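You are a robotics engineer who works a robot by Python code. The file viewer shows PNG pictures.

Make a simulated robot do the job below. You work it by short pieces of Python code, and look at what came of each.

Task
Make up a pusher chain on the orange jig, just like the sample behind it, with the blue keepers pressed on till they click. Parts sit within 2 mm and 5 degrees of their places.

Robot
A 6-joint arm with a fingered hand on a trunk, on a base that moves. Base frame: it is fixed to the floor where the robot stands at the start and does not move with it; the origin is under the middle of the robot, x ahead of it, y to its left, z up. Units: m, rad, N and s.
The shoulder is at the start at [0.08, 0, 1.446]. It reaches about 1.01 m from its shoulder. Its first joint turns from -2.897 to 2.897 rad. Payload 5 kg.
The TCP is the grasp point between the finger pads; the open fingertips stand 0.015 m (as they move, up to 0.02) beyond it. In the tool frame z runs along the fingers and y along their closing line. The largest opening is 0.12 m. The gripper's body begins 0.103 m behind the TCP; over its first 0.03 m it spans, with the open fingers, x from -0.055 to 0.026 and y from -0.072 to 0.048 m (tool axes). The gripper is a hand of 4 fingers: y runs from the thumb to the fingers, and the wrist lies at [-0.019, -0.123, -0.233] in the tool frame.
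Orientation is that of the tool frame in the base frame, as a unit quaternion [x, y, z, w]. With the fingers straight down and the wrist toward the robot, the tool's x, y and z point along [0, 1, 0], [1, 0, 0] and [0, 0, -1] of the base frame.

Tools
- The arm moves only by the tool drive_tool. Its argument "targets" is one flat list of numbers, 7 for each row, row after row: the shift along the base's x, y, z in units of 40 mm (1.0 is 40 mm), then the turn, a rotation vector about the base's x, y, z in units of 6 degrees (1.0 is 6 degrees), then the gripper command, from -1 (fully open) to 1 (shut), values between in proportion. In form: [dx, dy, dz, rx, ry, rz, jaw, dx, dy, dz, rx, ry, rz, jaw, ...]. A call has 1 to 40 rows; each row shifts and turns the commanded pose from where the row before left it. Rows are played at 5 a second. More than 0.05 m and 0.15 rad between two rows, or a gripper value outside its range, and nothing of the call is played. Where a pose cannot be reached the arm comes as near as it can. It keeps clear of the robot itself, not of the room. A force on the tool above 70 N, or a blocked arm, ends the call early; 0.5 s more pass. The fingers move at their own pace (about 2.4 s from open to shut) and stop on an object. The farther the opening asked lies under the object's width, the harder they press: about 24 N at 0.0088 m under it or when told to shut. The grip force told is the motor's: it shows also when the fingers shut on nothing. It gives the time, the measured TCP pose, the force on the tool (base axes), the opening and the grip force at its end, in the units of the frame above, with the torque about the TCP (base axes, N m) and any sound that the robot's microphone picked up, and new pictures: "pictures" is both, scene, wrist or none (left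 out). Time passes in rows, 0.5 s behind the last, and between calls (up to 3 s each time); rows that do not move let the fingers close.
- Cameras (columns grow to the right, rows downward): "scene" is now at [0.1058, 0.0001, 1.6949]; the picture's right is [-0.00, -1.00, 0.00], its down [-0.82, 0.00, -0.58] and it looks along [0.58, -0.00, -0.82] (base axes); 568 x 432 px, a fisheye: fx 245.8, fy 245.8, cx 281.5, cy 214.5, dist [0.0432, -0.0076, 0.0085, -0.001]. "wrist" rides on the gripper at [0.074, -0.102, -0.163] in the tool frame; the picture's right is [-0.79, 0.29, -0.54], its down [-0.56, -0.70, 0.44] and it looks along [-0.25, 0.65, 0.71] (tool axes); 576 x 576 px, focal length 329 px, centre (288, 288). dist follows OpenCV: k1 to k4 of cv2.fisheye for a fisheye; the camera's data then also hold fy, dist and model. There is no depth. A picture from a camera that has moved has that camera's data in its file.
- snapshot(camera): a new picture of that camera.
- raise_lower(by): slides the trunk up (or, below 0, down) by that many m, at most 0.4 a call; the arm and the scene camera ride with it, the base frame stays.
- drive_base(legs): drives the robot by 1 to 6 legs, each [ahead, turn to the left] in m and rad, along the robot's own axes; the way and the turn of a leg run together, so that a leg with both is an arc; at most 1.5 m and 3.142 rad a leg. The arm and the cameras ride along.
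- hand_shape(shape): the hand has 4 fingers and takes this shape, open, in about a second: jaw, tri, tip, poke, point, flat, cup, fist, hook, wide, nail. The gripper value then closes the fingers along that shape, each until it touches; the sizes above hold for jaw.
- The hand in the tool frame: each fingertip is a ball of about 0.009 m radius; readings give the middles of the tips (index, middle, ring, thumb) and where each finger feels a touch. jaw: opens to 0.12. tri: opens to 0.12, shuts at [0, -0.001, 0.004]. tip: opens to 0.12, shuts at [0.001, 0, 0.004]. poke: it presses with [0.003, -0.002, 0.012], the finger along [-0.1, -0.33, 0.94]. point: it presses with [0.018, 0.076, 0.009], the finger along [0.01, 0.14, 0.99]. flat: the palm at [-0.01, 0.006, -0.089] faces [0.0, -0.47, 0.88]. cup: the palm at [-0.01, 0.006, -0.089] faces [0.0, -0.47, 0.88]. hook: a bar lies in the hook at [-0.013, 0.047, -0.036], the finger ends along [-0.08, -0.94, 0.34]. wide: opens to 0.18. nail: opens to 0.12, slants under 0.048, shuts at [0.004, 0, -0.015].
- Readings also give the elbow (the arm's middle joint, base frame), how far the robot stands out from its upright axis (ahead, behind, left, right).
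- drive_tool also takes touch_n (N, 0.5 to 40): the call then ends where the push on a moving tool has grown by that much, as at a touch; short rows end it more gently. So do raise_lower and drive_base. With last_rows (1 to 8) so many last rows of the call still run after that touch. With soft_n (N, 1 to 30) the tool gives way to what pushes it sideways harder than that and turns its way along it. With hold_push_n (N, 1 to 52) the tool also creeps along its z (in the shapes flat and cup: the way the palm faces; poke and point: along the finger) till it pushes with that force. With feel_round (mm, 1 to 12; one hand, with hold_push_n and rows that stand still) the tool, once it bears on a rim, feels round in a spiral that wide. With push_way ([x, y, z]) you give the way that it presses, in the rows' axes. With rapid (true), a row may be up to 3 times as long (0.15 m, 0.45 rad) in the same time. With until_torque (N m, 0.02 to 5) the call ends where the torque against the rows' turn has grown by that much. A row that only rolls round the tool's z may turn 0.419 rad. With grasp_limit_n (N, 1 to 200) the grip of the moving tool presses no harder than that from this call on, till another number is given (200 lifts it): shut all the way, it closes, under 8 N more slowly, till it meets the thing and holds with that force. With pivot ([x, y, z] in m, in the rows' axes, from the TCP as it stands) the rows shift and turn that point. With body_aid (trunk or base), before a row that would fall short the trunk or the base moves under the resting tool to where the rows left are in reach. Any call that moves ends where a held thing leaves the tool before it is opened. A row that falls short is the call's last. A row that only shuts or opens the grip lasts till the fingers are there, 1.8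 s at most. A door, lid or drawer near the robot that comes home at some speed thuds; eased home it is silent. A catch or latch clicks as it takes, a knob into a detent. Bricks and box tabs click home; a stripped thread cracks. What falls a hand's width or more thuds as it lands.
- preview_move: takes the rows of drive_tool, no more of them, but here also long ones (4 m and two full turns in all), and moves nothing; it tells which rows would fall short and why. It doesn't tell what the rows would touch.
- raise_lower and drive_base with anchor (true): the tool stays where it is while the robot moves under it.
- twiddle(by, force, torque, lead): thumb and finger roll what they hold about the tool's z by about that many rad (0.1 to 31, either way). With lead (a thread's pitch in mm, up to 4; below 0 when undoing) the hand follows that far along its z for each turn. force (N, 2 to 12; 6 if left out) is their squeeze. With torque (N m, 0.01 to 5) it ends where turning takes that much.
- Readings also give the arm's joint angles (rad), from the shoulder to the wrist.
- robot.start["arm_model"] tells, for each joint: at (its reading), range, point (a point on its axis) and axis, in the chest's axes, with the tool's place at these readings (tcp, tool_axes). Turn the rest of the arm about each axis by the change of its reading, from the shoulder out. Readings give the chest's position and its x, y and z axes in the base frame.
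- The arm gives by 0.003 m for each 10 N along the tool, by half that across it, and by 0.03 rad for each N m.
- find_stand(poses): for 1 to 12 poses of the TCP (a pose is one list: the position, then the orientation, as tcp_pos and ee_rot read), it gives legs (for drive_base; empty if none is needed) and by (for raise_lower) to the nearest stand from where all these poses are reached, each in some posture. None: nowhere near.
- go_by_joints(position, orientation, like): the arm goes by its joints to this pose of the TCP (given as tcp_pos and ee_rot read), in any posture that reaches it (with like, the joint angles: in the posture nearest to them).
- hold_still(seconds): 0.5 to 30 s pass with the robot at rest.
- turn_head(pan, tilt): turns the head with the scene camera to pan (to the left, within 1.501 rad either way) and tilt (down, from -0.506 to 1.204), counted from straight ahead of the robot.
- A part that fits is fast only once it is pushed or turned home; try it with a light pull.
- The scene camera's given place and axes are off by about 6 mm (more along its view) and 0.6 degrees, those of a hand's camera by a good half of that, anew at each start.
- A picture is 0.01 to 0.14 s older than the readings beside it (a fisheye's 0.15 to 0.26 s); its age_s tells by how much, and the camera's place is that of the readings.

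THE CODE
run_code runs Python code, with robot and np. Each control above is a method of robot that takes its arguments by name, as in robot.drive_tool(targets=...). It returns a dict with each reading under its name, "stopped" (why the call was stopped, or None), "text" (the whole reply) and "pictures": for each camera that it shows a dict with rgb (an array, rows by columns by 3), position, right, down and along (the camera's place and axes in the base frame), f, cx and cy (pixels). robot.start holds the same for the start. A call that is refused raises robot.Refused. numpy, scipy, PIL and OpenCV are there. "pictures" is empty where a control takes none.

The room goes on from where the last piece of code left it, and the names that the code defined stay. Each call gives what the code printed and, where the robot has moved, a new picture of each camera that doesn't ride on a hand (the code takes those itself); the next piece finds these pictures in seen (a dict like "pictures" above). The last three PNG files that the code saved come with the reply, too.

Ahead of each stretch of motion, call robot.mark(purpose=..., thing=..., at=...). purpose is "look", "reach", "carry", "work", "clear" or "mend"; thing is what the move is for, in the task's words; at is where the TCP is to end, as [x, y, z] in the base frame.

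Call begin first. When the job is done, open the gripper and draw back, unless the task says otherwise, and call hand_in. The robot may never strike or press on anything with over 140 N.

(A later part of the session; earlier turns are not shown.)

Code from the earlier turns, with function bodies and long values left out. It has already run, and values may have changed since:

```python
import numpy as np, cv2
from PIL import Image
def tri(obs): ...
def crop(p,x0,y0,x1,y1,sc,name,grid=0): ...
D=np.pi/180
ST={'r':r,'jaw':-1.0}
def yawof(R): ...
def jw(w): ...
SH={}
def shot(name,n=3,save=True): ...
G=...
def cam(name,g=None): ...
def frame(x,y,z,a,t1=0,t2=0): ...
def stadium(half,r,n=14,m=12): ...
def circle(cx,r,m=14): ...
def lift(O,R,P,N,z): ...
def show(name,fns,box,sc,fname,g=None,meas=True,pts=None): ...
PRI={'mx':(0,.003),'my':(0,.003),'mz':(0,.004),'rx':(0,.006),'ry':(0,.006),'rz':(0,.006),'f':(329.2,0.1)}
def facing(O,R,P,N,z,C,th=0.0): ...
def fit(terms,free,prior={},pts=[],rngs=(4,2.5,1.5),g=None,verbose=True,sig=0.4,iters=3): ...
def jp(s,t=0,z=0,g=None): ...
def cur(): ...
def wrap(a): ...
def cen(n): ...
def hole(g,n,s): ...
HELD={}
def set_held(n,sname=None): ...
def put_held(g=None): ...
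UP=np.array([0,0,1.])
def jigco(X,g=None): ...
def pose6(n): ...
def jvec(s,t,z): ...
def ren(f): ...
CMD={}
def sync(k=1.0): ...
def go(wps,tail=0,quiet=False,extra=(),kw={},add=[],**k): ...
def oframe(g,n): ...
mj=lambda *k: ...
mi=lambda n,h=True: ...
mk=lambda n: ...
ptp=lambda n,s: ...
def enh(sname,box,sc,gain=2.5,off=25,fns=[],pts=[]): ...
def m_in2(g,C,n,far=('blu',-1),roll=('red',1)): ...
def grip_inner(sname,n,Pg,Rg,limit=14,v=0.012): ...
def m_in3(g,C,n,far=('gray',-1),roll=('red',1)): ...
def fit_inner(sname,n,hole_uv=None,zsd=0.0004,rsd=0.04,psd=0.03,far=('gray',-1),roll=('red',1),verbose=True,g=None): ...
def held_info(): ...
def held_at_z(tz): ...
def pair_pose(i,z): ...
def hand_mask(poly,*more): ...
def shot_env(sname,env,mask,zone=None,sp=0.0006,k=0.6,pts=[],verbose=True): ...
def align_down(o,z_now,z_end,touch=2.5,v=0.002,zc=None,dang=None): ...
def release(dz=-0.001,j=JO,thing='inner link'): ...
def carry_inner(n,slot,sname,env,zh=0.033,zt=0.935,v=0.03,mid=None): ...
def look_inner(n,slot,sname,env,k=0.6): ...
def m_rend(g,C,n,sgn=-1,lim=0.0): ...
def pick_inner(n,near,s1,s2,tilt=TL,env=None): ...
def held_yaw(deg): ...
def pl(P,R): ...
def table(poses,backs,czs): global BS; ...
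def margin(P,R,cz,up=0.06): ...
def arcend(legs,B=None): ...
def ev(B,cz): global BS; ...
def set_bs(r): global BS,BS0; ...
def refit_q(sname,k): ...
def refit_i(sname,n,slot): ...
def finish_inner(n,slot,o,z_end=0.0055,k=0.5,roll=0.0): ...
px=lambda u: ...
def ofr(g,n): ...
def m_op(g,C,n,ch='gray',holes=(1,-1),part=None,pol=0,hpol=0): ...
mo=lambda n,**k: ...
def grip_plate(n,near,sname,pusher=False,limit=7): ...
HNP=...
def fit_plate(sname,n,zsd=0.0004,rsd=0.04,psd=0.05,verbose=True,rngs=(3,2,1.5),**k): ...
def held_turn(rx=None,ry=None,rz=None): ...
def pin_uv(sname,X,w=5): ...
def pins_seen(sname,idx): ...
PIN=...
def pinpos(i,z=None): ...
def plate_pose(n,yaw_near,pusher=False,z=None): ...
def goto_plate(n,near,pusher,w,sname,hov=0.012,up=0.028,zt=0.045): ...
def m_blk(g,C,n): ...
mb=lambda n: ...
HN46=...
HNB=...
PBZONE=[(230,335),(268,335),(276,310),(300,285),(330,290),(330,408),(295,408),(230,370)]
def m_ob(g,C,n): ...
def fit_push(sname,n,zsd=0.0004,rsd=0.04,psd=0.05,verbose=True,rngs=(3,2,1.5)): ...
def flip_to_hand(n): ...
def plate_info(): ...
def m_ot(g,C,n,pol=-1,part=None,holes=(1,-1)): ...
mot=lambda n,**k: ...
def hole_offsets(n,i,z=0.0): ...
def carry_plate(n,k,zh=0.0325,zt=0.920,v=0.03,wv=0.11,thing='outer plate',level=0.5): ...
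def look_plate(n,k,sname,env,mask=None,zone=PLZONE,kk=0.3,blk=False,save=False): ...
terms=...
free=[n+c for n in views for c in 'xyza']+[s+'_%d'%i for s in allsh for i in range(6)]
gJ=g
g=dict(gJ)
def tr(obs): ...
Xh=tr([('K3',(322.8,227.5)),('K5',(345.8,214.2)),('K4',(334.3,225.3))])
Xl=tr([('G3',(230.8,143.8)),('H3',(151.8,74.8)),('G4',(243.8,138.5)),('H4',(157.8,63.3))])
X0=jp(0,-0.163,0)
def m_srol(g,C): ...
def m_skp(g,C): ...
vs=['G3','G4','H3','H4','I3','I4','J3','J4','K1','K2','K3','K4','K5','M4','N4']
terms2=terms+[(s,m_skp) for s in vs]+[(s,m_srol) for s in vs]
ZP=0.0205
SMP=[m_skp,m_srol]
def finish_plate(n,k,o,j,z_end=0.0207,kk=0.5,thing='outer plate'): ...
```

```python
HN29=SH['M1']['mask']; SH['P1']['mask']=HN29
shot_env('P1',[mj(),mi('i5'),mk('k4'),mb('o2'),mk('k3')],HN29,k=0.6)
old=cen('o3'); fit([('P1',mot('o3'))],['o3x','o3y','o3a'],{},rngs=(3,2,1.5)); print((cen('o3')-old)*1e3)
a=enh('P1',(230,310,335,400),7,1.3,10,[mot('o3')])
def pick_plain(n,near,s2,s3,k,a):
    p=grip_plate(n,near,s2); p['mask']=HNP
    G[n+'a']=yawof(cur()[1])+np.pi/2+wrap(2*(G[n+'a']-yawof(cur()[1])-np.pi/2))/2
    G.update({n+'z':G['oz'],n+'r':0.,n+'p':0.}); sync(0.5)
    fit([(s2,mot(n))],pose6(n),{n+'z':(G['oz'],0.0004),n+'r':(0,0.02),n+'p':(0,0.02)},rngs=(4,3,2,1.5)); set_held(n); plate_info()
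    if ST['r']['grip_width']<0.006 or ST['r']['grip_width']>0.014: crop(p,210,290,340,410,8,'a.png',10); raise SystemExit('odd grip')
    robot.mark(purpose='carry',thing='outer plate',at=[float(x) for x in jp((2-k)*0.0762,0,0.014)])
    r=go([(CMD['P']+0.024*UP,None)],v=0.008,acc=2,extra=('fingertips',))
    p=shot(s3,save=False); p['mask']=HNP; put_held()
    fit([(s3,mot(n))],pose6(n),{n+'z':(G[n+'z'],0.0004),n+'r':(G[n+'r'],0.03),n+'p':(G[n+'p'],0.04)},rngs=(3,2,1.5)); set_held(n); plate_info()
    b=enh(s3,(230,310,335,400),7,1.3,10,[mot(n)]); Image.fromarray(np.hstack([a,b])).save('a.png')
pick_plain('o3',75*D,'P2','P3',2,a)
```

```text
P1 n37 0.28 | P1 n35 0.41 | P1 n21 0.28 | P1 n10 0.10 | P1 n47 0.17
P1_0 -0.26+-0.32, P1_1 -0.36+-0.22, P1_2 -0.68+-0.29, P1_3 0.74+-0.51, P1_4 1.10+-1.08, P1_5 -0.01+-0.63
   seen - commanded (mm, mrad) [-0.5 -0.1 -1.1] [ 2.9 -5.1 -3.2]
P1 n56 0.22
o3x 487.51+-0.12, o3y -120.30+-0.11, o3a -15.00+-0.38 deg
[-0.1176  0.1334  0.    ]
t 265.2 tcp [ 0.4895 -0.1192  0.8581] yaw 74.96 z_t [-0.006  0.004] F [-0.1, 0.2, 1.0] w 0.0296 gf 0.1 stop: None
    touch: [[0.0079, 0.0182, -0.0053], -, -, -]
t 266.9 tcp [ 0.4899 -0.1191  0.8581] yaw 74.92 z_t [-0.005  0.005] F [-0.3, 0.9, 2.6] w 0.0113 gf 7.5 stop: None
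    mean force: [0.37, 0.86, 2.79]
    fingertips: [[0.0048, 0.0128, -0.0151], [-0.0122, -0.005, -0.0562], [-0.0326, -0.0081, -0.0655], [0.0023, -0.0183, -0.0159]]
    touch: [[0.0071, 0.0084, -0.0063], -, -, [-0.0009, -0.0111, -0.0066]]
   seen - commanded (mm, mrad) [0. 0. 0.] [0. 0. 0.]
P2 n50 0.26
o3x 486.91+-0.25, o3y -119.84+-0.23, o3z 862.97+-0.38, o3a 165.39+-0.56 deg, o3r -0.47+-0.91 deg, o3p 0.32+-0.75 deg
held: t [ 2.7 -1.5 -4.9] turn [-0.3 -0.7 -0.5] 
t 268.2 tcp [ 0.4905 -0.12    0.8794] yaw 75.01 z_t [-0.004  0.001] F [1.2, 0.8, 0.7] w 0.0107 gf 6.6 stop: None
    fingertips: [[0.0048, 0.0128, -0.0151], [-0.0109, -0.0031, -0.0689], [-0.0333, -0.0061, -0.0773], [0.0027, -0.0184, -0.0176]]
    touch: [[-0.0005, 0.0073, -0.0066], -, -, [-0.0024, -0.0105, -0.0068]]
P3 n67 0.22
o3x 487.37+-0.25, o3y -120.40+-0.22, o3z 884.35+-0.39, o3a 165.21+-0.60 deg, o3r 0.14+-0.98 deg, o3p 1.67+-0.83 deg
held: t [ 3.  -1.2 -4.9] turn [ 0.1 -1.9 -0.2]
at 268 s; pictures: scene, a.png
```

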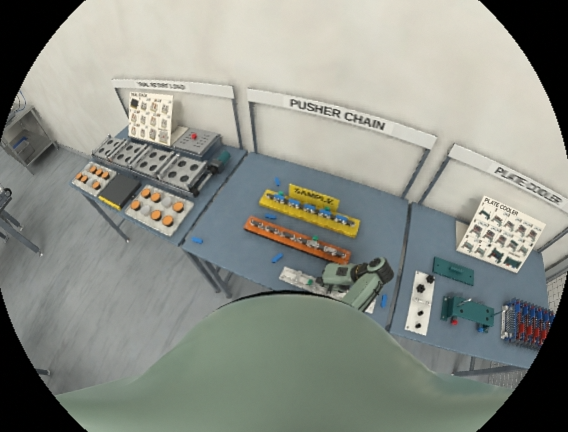

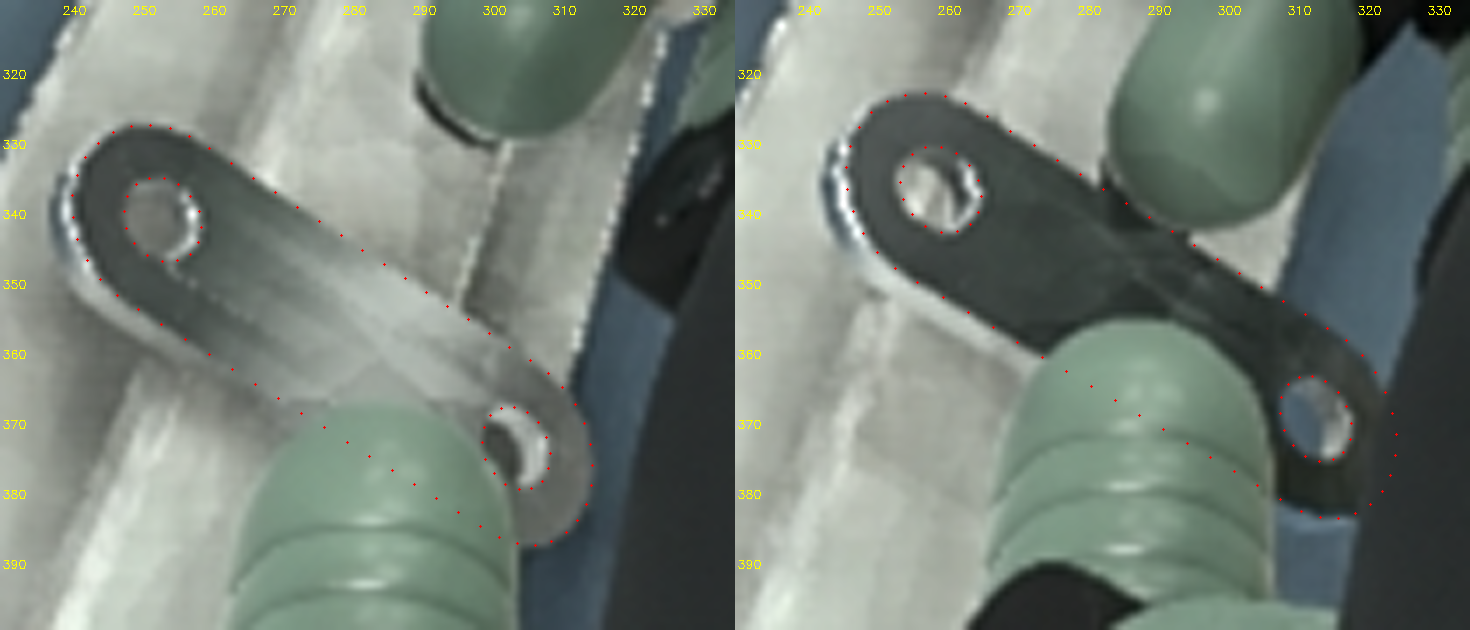

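```python
held_at_z(-0.0056); plate_info(); carry_plate('o3',2)
ENV=[mj(),mi('i1',False),mi('i2',False)]+SMP
o=look_plate('o3',2,'P4',ENV,kk=0.6,save=True)
```

```text
held: t [ 3.3 -1.6 -5.6] turn [ 0.1 -1.9 -0.2] 
t 272.5 tcp [0.6932 0.0315 0.8989] yaw -15.04 z_t [-0.001  0.014] F [-0.7, 0.7, -0.8] w 0.0104 gf 7.0 stop: None
    mean force: [0.29, 0.38, 0.16]
    fingertips: [[0.0048, 0.0128, -0.0151], [-0.011, -0.004, -0.0691], [-0.0326, -0.0045, -0.0772], [0.0026, -0.0176, -0.0153]]
    touch: [[-0.0008, 0.0074, -0.007], -, -, [-0.0019, -0.0117, -0.0064]]
   seen - commanded (mm, mrad) [ 1.8 -1.8 -1.7] [-1.3  7.6  1.1]
holes off the pins (s,t) and height, mm: left [-1.27 -2.25 30.46] right [-1.16 -2.29 31.22] roll 0.5 pitch 1.1
at 273 s; pictures: scene, w.png, a.png
```

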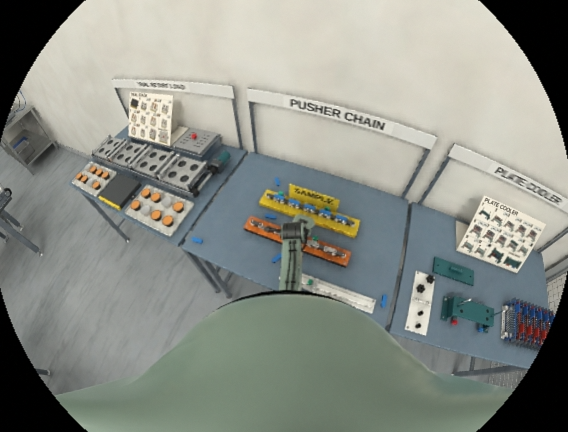

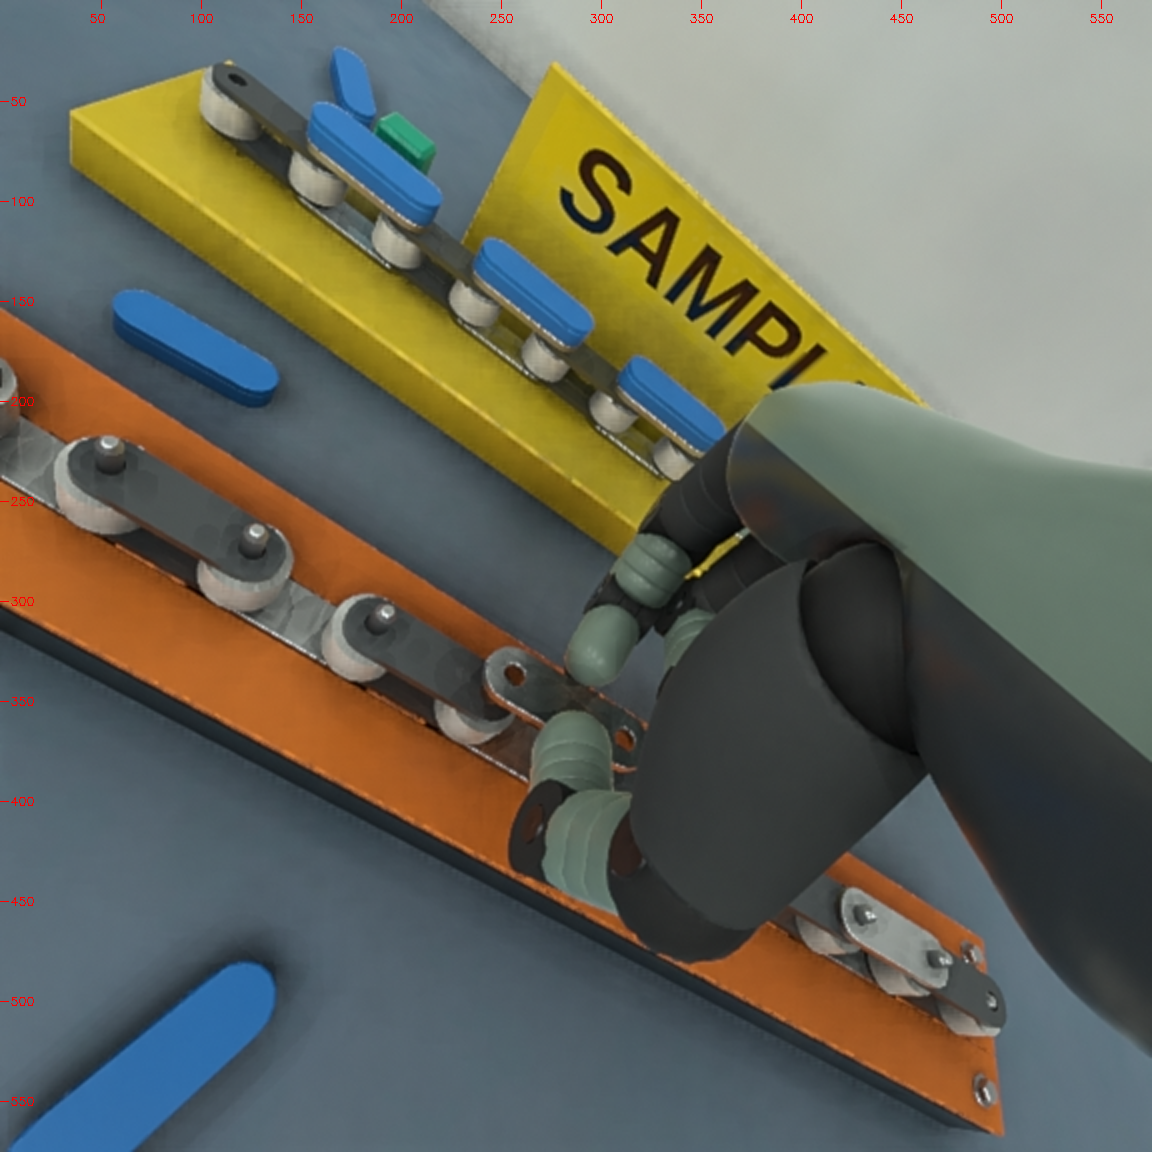

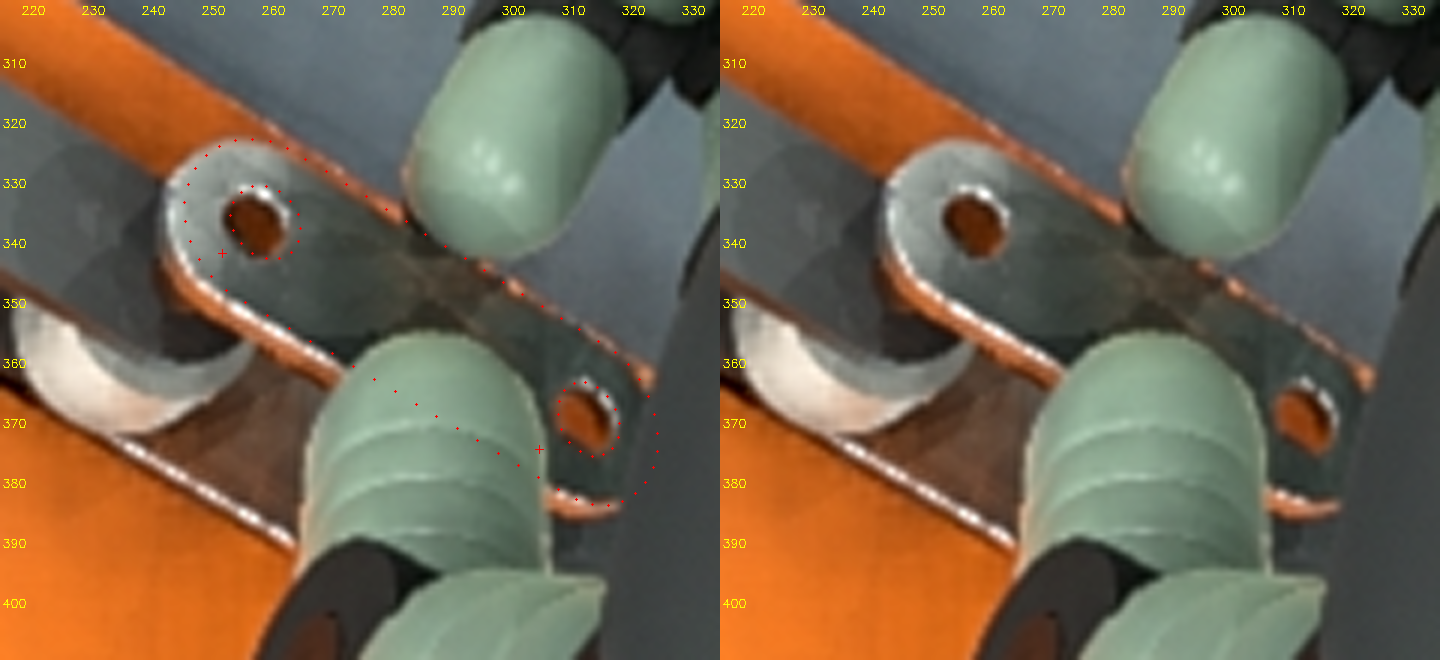

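```python
def fit_holes(sname,n,uL,uR,zsd=0.0003,psd=0.02):
    sg=np.sign(oframe(G,n)[1][:,0]@cur()[1].apply([1,0,0]))
    def hf(s): 
        def f(g):
            O,R=ofr(g,n); return O+R@[s*0.01905,0,g['T']]
        return f
    fit([],[n+c for c in 'xyzap'],{n+'z':(G[n+'z'],zsd),n+'p':(G[n+'p'],psd)},[(sname,hf(sg),np.array(uL),0.4),(sname,hf(-sg),np.array(uR),0.4)],rngs=(1.5,),verbose=False); set_held(n); plate_info()
fit_holes('P4','o3',(257.2,336.3),(312.1,368.9)); o=hole_offsets('o3',5)
r=align_down(o,o[:,2].mean(),0.0247,touch=2.0,v=0.0016,zc=0.0305)
o=look_plate('o3',2,'P5',ENV)
```

```text
held: t [ 3.9 -1.9 -5.6] turn [ 0.1 -2.7 -0.4] 
holes off the pins (s,t) and height, mm: left [-0.61 -1.94 30.24] right [-0.49 -2.09 31.54] roll 0.5 pitch 2.0
t 273.8 tcp [0.6896 0.0332 0.89  ] yaw -15.03 z_t [-0.001  0.014] F [0.1, 0.1, -0.9] w 0.0104 gf 7.2 stop: None
    fingertips: [[0.0048, 0.0128, -0.0151], [-0.011, -0.004, -0.0691], [-0.0326, -0.0045, -0.0772], [0.0026, -0.0176, -0.0153]]
    touch: [[-0.0005, 0.007, -0.0069], -, -, [-0.002, -0.0114, -0.006]]
   seen - commanded (mm, mrad) [-0.2  0.7 -1.7] [-0.6  2.2  5. ]
holes off the pins (s,t) and height, mm: left [ 0.52  0.42 22.33] right [ 0.64  0.25 23.62] roll 0.4 pitch 2.0
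at 274 s; pictures: scene, a.png
```

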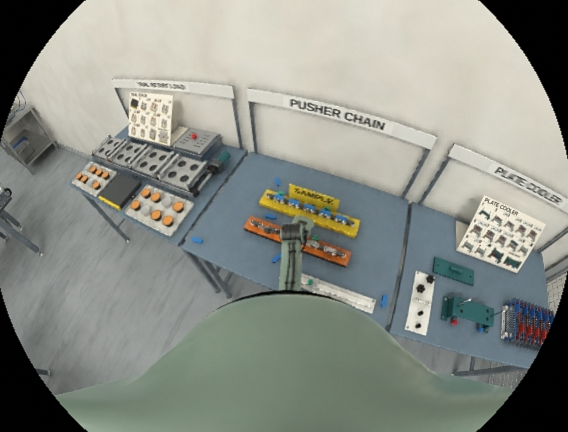

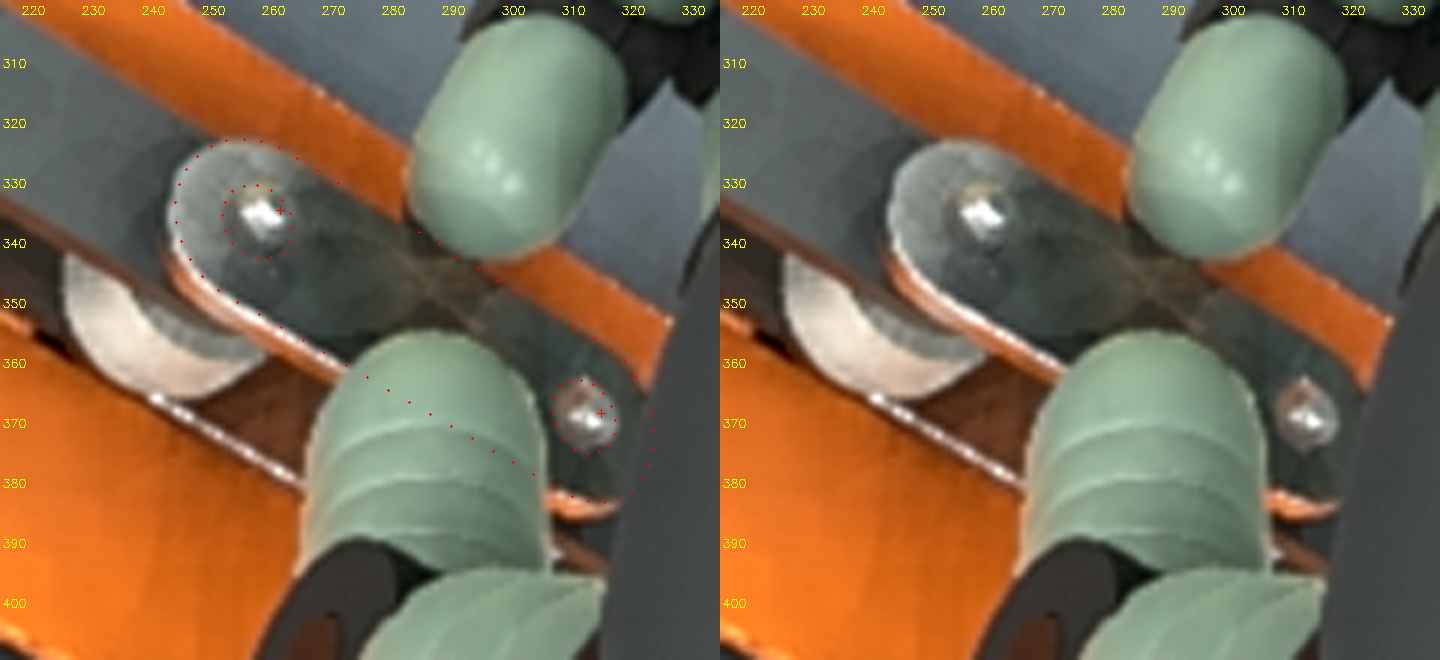

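```python
if finish_plate('o3',2,o,jw(0.028)):
    p=goto_plate('o2',77*D,True,0.046,'Q1',hov=0.02); p['mask']=HN46
    shot_env('Q1',[mj(),mi('i5'),mi('i4'),mk('k4'),mk('k3')],HN46,k=0.6)
    old=cen('o2'); fit([('Q1',mot('o2')),('Q1',mb('o2'))],['o2x','o2y','o2a'],{},rngs=(3,2,1.5)); print((cen('o2')-old)*1e3)
    Image.fromarray(enh('Q1',(215,300,335,410),7,1.3,10,[mot('o2'),mb('o2')])).save('a.png')
```

```text
t 274.7 tcp [0.6906 0.0321 0.8877] yaw -15.08 z_t [-0.002  0.014] F [-0.2, 0.8, 0.2] w 0.0104 gf 7.0 stop: None
    touch: [[-0.0011, 0.0071, -0.0071], -, -, [-0.0016, -0.011, -0.005]]
plate height 0.02057295854073038
t 276.1 tcp [0.6905 0.0322 0.8878] yaw -15.08 z_t [-0.002  0.014] F [-0.6, -0.3, 0.3] w 0.0278 gf 0.1 stop: None
    mean force: [0.15, 0.06, -0.05]
t 280.4 tcp [ 0.5079 -0.0505  0.8759] yaw 77.76 z_t [-0.001  0.003] F [-0.1, -0.4, -0.2] w 0.0453 gf 0.1 stop: None
    mean force: [-0.05, 0.13, -0.2]
    fingertips: [[0.0029, 0.0314, -0.0147], [-0.0106, -0.0039, -0.0557], [-0.033, -0.0094, -0.066], [0.0032, -0.0327, -0.0173]]
Q1 n10 0.17 | Q1 n17 0.76 | Q1 n27 1.11 | Q1 n0 -1.00 | Q1 n47 0.17
Q1_0 -0.09+-0.44, Q1_1 0.08+-0.31, Q1_2 -0.49+-0.40, Q1_3 -1.01+-0.62, Q1_4 0.49+-1.23, Q1_5 -0.26+-0.72
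   seen - commanded (mm, mrad) [-0.1 -0.4 -1.1] [ 2.3  1.1 -5.5]
Q1 n53 0.34 | Q1 n24 0.21
o2x 502.05+-0.12, o2y -62.32+-0.09, o2a -11.35+-0.29 deg
[-0.0217  0.6798  0.    ]
at 280 s; pictures: scene, w.png, a.png
```

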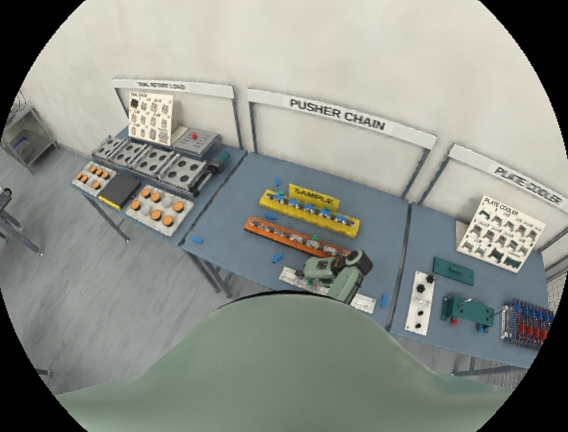

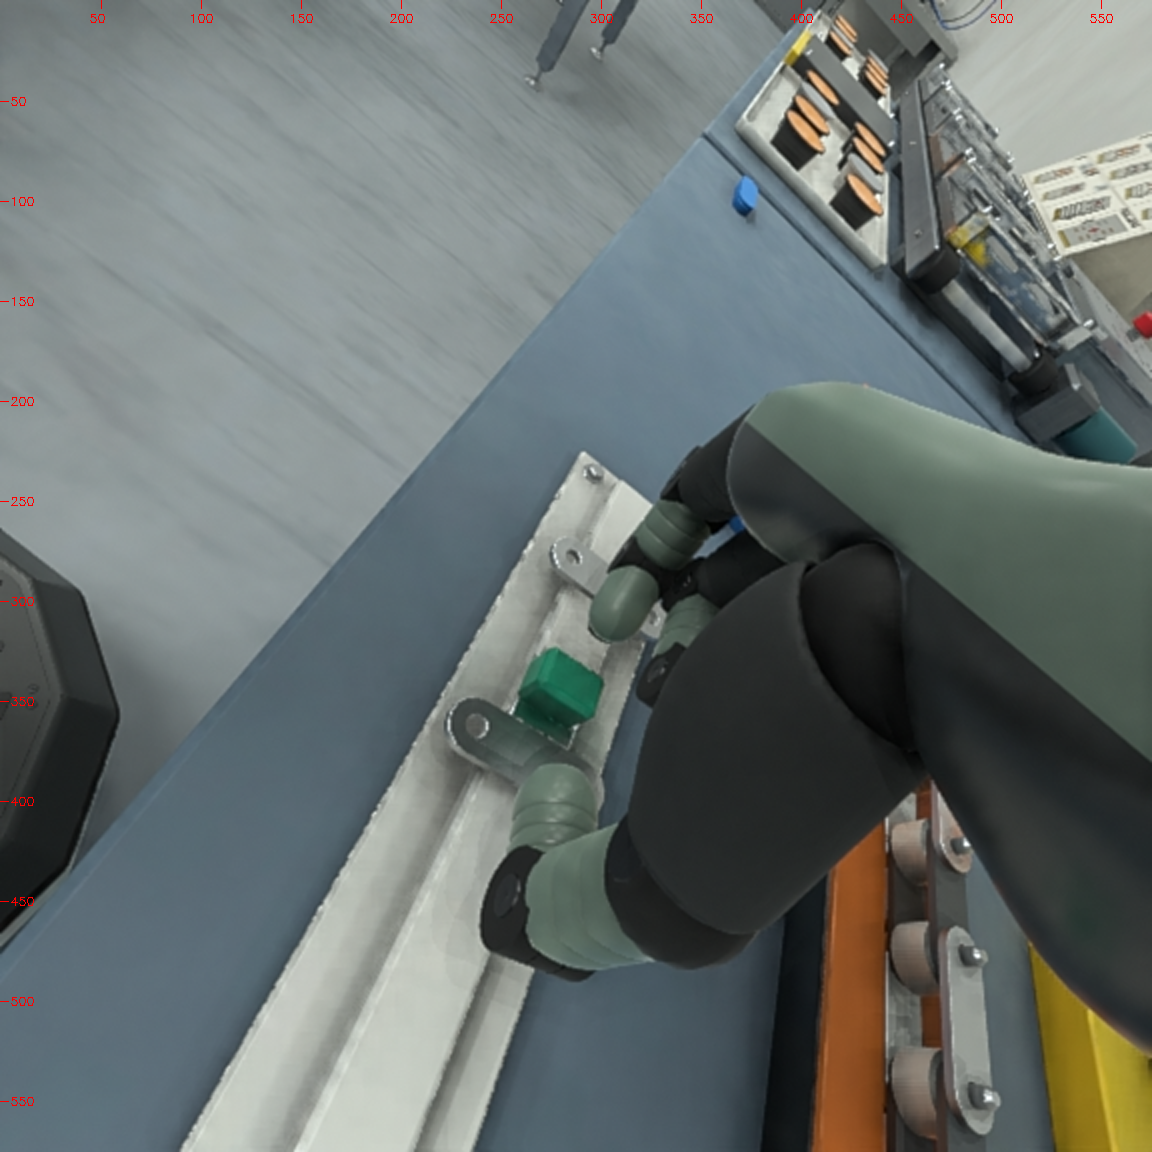

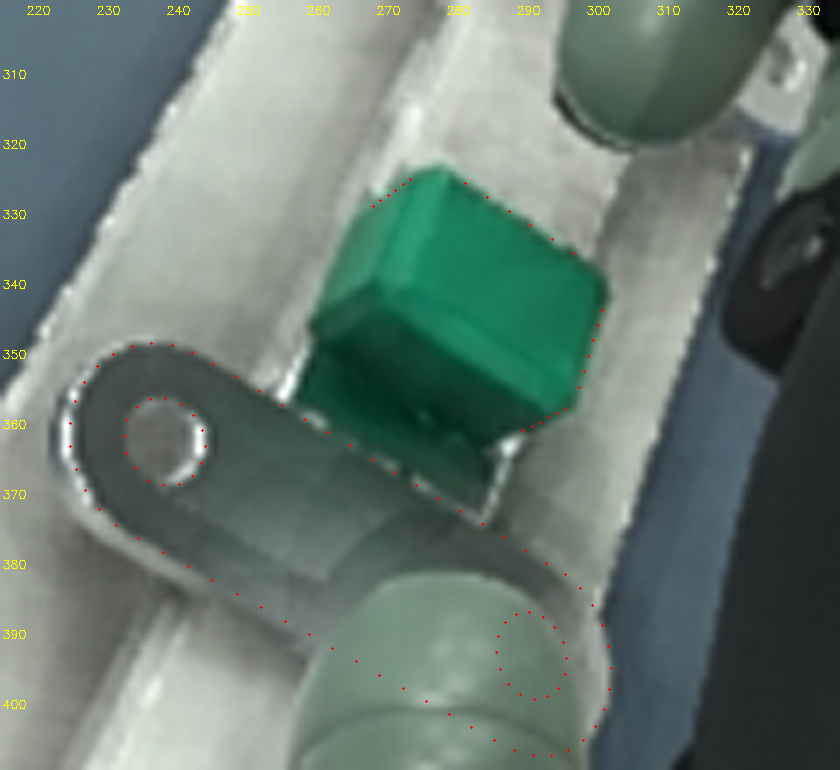

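```python
p=grip_plate('o2',77*D,'Q2',True,limit=8); p['mask']=HNB; n='o2'
G.update({n+'z':G['oz'],n+'r':0.,n+'p':0.})
fit([('Q2',mot(n)),('Q2',mb(n))],pose6(n),{n+'z':(G['oz'],0.0004),n+'r':(0,0.02),n+'p':(0,0.02)},rngs=(4,3,2,1.5)); set_held(n); plate_info()
a=enh('Q2',(230,300,335,410),6,1.3,10,[mot(n),mb(n)])
assert 0.029<ST['r']['grip_width']<0.039
robot.mark(purpose='carry',thing='pusher plate',at=[float(x) for x in jp(0.1524,-0.0127,0.014)])
r=go([(CMD['P']+0.024*UP,None)],v=0.008,acc=2,extra=('fingertips',))
p=shot('Q3',save=False); p['mask']=HNB; put_held()
fit([('Q3',mot(n)),('Q3',mb(n))],pose6(n),{n+'z':(G[n+'z'],0.0004),n+'r':(G[n+'r'],0.03),n+'p':(G[n+'p'],0.04)},rngs=(3,2,1.5)); set_held(n); plate_info()
b=enh('Q3',(230,300,335,410),6,1.3,10,[mot(n),mb(n)]); Image.fromarray(np.hstack([a,b])).save('a.png')
```

```text
t 281.7 tcp [ 0.5077 -0.0493  0.8584] yaw 78.81 z_t [-0.002  0.003] F [-0.3, 1.1, 1.7] w 0.0456 gf 0.0 stop: None
    touch: [[0.0072, 0.0267, -0.0052], -, -, -]
t 284.0 tcp [ 0.5079 -0.0495  0.8568] yaw 78.78 z_t [0.001 0.002] F [-0.7, -0.4, 3.6] w 0.0341 gf 8.2 stop: None
    mean force: [0.06, 0.12, 2.55]
    fingertips: [[0.0028, 0.0263, -0.0154], [-0.0107, -0.0044, -0.068], [-0.033, -0.0065, -0.0765], [0.0032, -0.0284, -0.0167]]
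    touch: [[0.0027, 0.02, -0.0119], -, -, [-0.0012, -0.0202, -0.0067]]
Q2 n56 0.32 | Q2 n24 0.33
o2x 502.43+-0.22, o2y -60.31+-0.22, o2z 863.09+-0.36, o2a -8.44+-0.36 deg, o2r 0.82+-0.66 deg, o2p 0.34+-0.62 deg
held: t [  3.3 -11.7  -6.3] turn [-0.7  0.4 -2.8] flipped
t 285.2 tcp [ 0.5085 -0.0481  0.8789] yaw 78.80 z_t [-0.001  0.002] F [0.3, -0.4, -0.6] w 0.0333 gf 8.0 stop: None
    fingertips: [[0.0028, 0.0263, -0.0154], [-0.0113, -0.0029, -0.0689], [-0.0321, -0.0046, -0.0777], [0.0032, -0.0284, -0.0167]]
    touch: [[0.0022, 0.0187, -0.0141], -, -, [-0.0021, -0.0204, -0.0077]]
Q3 n67 0.35 | Q3 n24 0.54
o2x 502.54+-0.21, o2y -59.43+-0.21, o2z 885.28+-0.37, o2a -8.46+-0.37 deg, o2r 0.17+-0.74 deg, o2p 1.16+-0.70 deg
held: t [  3.7 -12.2  -6.4] turn [-0.   1.1 -2.7] flipped
at 285 s; pictures: scene, a.png
```

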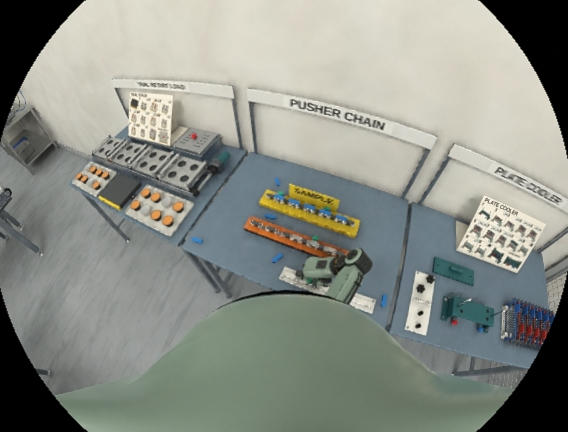

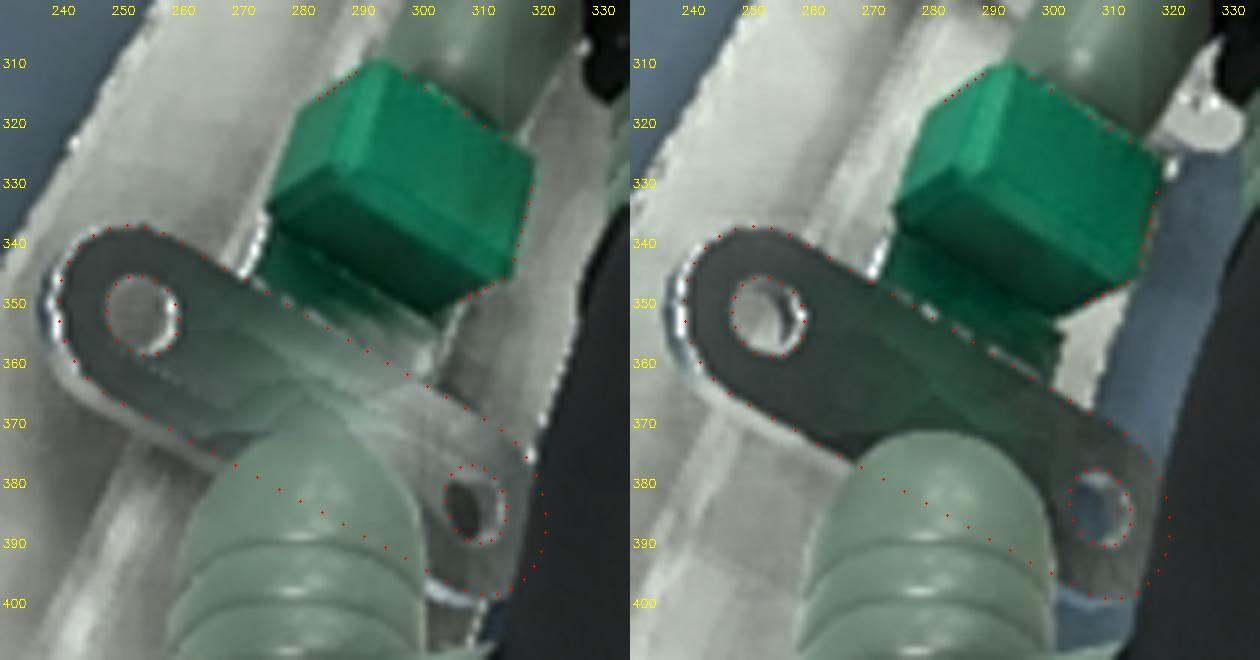

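```python
held_at_z(-0.0056); plate_info(); carry_plate('o2',0,zh=0.0335,thing='pusher plate',v=0.033)
ENV=[mj(),mi('i6',False),mk('k1'),mk('k2')]+SMP
o=look_plate('o2',0,'Q4',ENV,HNB,PBZONE,kk=0.6,blk=True,save=True)
```

```text
held: t [  3.3 -11.8  -5.6] turn [-0.   1.1 -2.7] flipped
t 289.7 tcp [0.7384 0.1785 0.8986] yaw -17.86 z_t [-0.007 -0.009] F [0.2, 0.1, -0.8] w 0.0332 gf 8.0 stop: None
    mean force: [0.22, -0.2, -0.25]
    fingertips: [[0.003, 0.0251, -0.0145], [-0.0113, -0.0029, -0.0689], [-0.0321, -0.0046, -0.0777], [0.0032, -0.0284, -0.0167]]
    touch: [[0.0014, 0.0191, -0.0136], -, -, [-0.0022, -0.0196, -0.007]]
   seen - commanded (mm, mrad) [-0.8  1.3 -2.3] [-0.6  3.8  1.3]
holes off the pins (s,t) and height, mm: left [ 0.98  1.1  31.37] right [ 1.09  1.05 31.06] roll -0.2 pitch 0.5
at 290 s; pictures: scene, w.png, a.png
```

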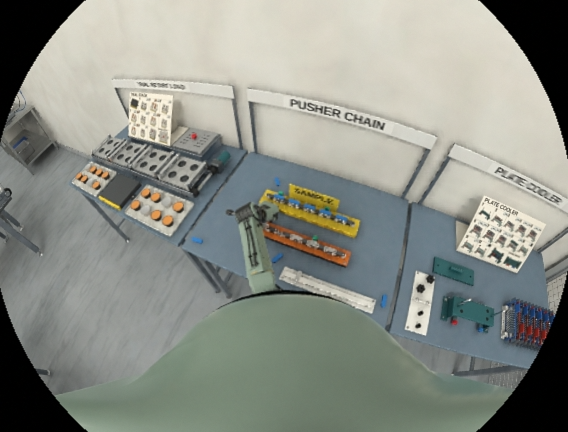

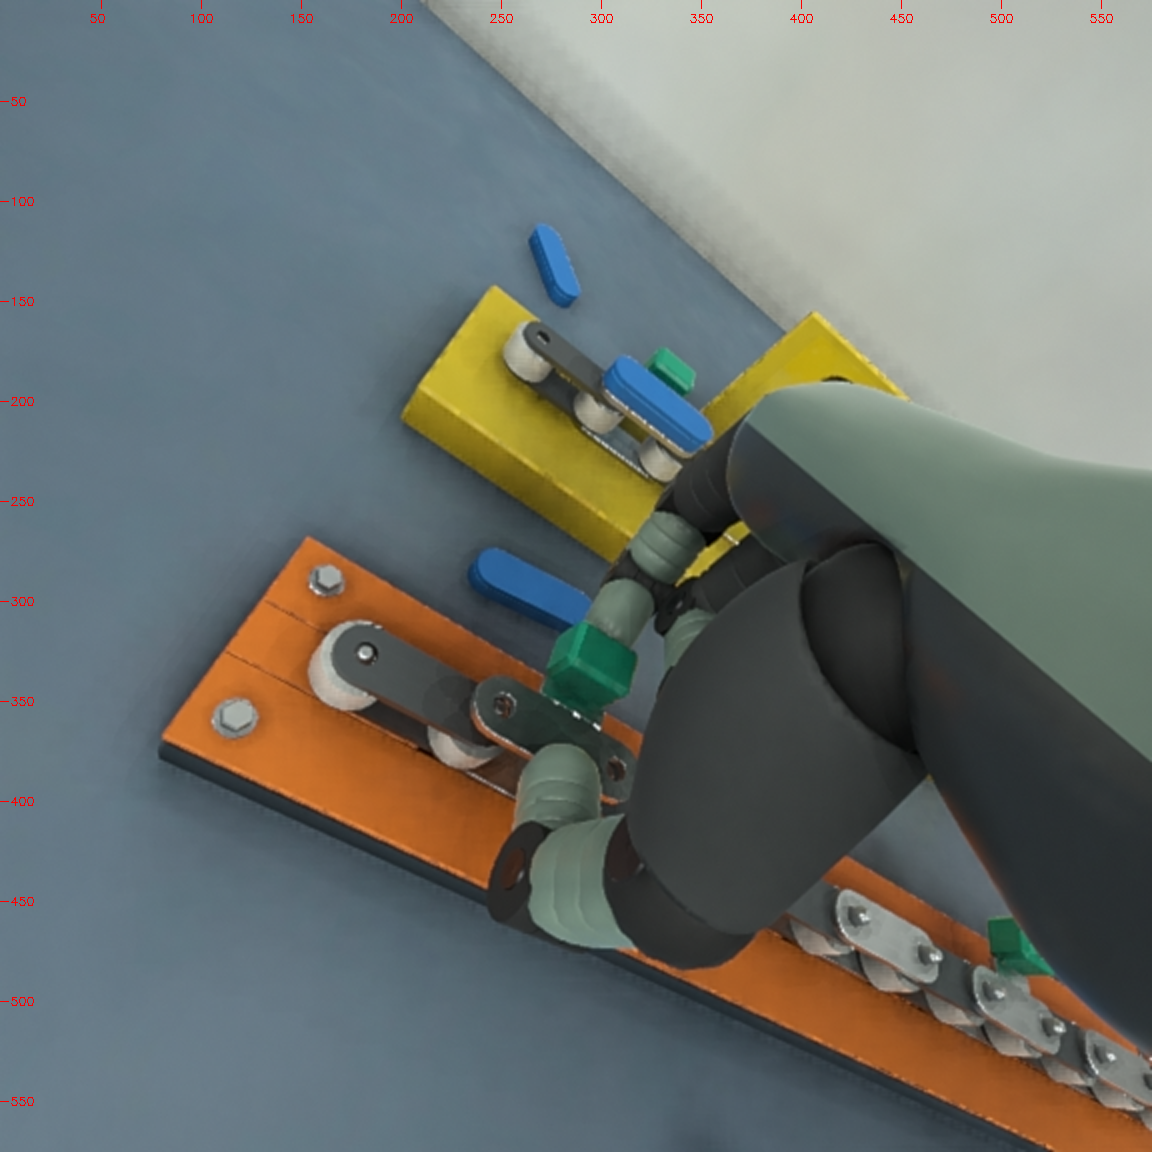

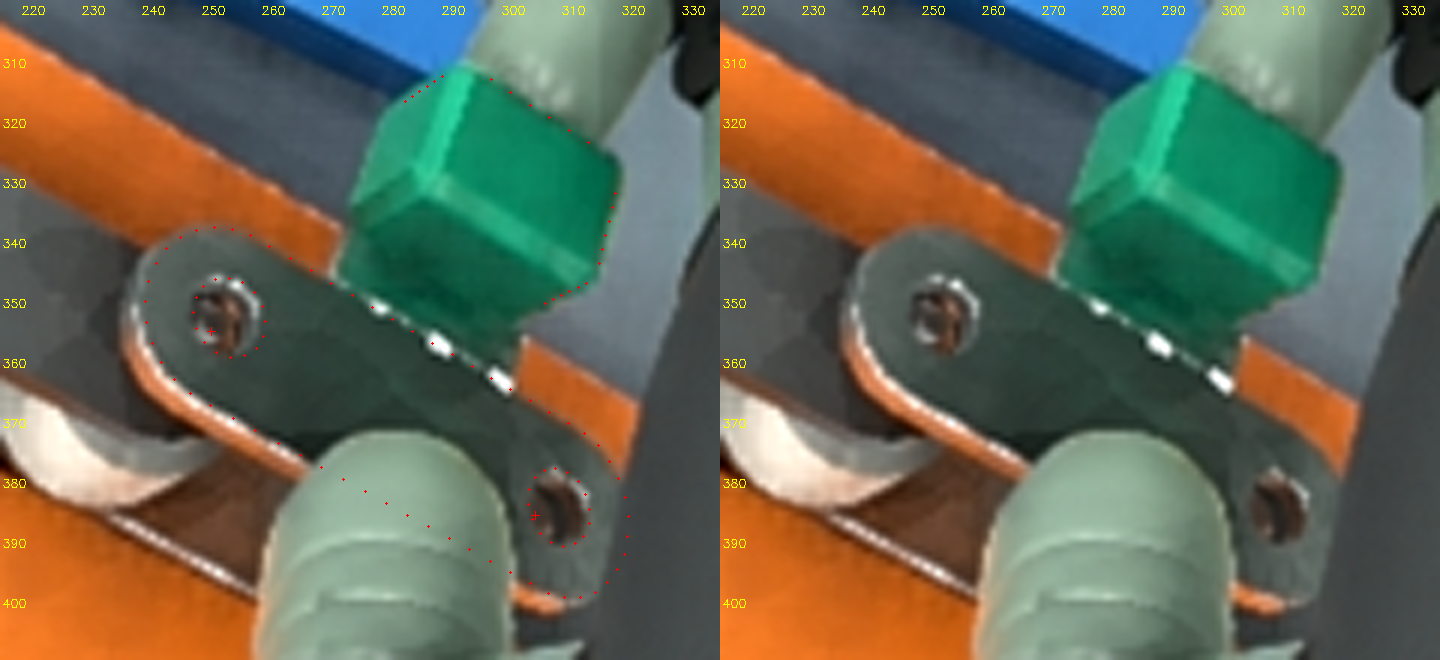

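```python
CMD['P']=CMD['P']-0.3*np.array([-0.0008,0.0013,-0.0023])
r=align_down(o+[0.0002,0,0],o[:,2].mean(),0.0247,touch=2.0,v=0.0016,zc=0.0305)
o=look_plate('o2',0,'Q5',ENV,HNB,PBZONE,blk=True)
```

```text
t 291.2 tcp [0.7388 0.1786 0.8957] yaw -17.79 z_t [-0.008 -0.008] F [1.4, -0.2, -0.1] w 0.0332 gf 7.6 stop: stopped in row 5: the force on the tool changed by as much as was asked; the commanded pose now lies on the row's line, as far along as the tool got
    fingertips: [[0.003, 0.0251, -0.0145], [-0.0113, -0.0029, -0.0689], [-0.0321, -0.0046, -0.0777], [0.0027, -0.0278, -0.016]]
    touch: [[0.0014, 0.019, -0.0116], -, -, [-0.0026, -0.0204, -0.0061]]
    stopped in row 5: the force on the tool changed by as much as was asked; the commanded pose now lies on the row's line, as far along as the tool got
   seen - commanded (mm, mrad) [0.5 0.2 0.1] [-0.7 -1.1 -0. ]
holes off the pins (s,t) and height, mm: left [ 1.67  0.14 28.85] right [ 1.77  0.07 28.49] roll -0.2 pitch 0.5
at 291 s; pictures: scene, a.png
```

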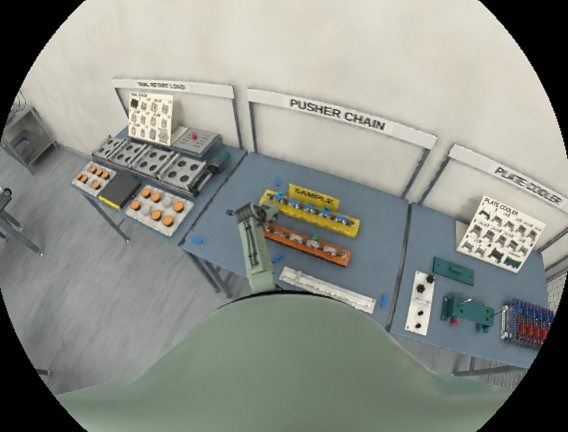

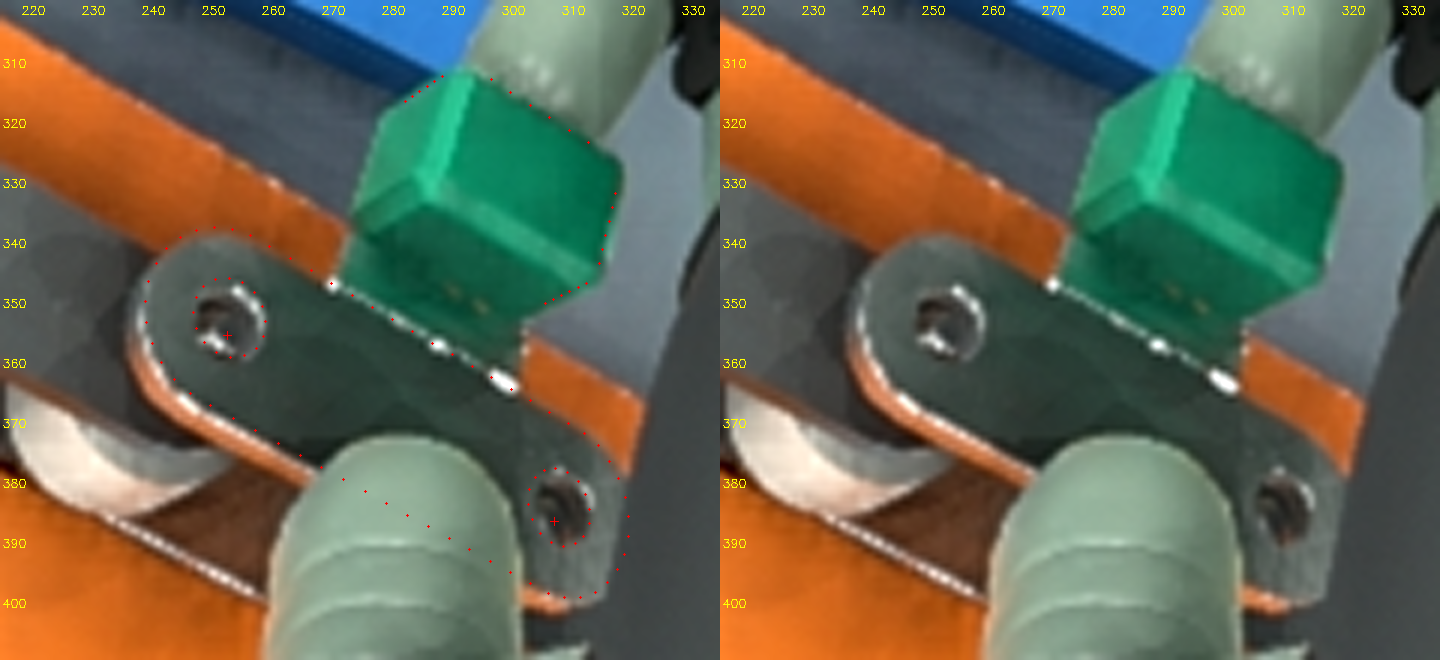

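```python
fit_holes('Q5','o2',(253.3,353.3),(308.2,384.3)); o=hole_offsets('o2',1)
r=align_down(o,o[:,2].mean(),0.0247,touch=2.5,v=0.0012,zc=o[:,2].mean(),dang=0)
o=look_plate('o2',0,'Q6',ENV,HNB,PBZONE,blk=True)
```

```text
held: t [  2.9 -12.   -5.6] turn [-0.   1.3 -3.3] flipped
holes off the pins (s,t) and height, mm: left [ 1.22  0.54 28.9 ] right [ 1.32  0.1  28.43] roll -0.2 pitch 0.7
t 292.5 tcp [0.7405 0.1766 0.8936] yaw -17.79 z_t [-0.008 -0.009] F [0.3, 2.1, 1.0] w 0.0332 gf 8.1 stop: None
    fingertips: [[0.003, 0.0251, -0.0145], [-0.0113, -0.0029, -0.0689], [-0.0321, -0.0046, -0.0777], [0.0027, -0.0278, -0.016]]
    touch: [[0.0013, 0.0194, -0.012], -, -, [-0.0022, -0.0203, -0.0061]]
   seen - commanded (mm, mrad) [ 0.4 -0.7  0.9] [-1.3  0.1 -0.5]
holes off the pins (s,t) and height, mm: left [-0.6  -0.37 25.78] right [-0.5  -0.8  25.35] roll -0.2 pitch 0.6
at 292 s; pictures: scene, a.png
```

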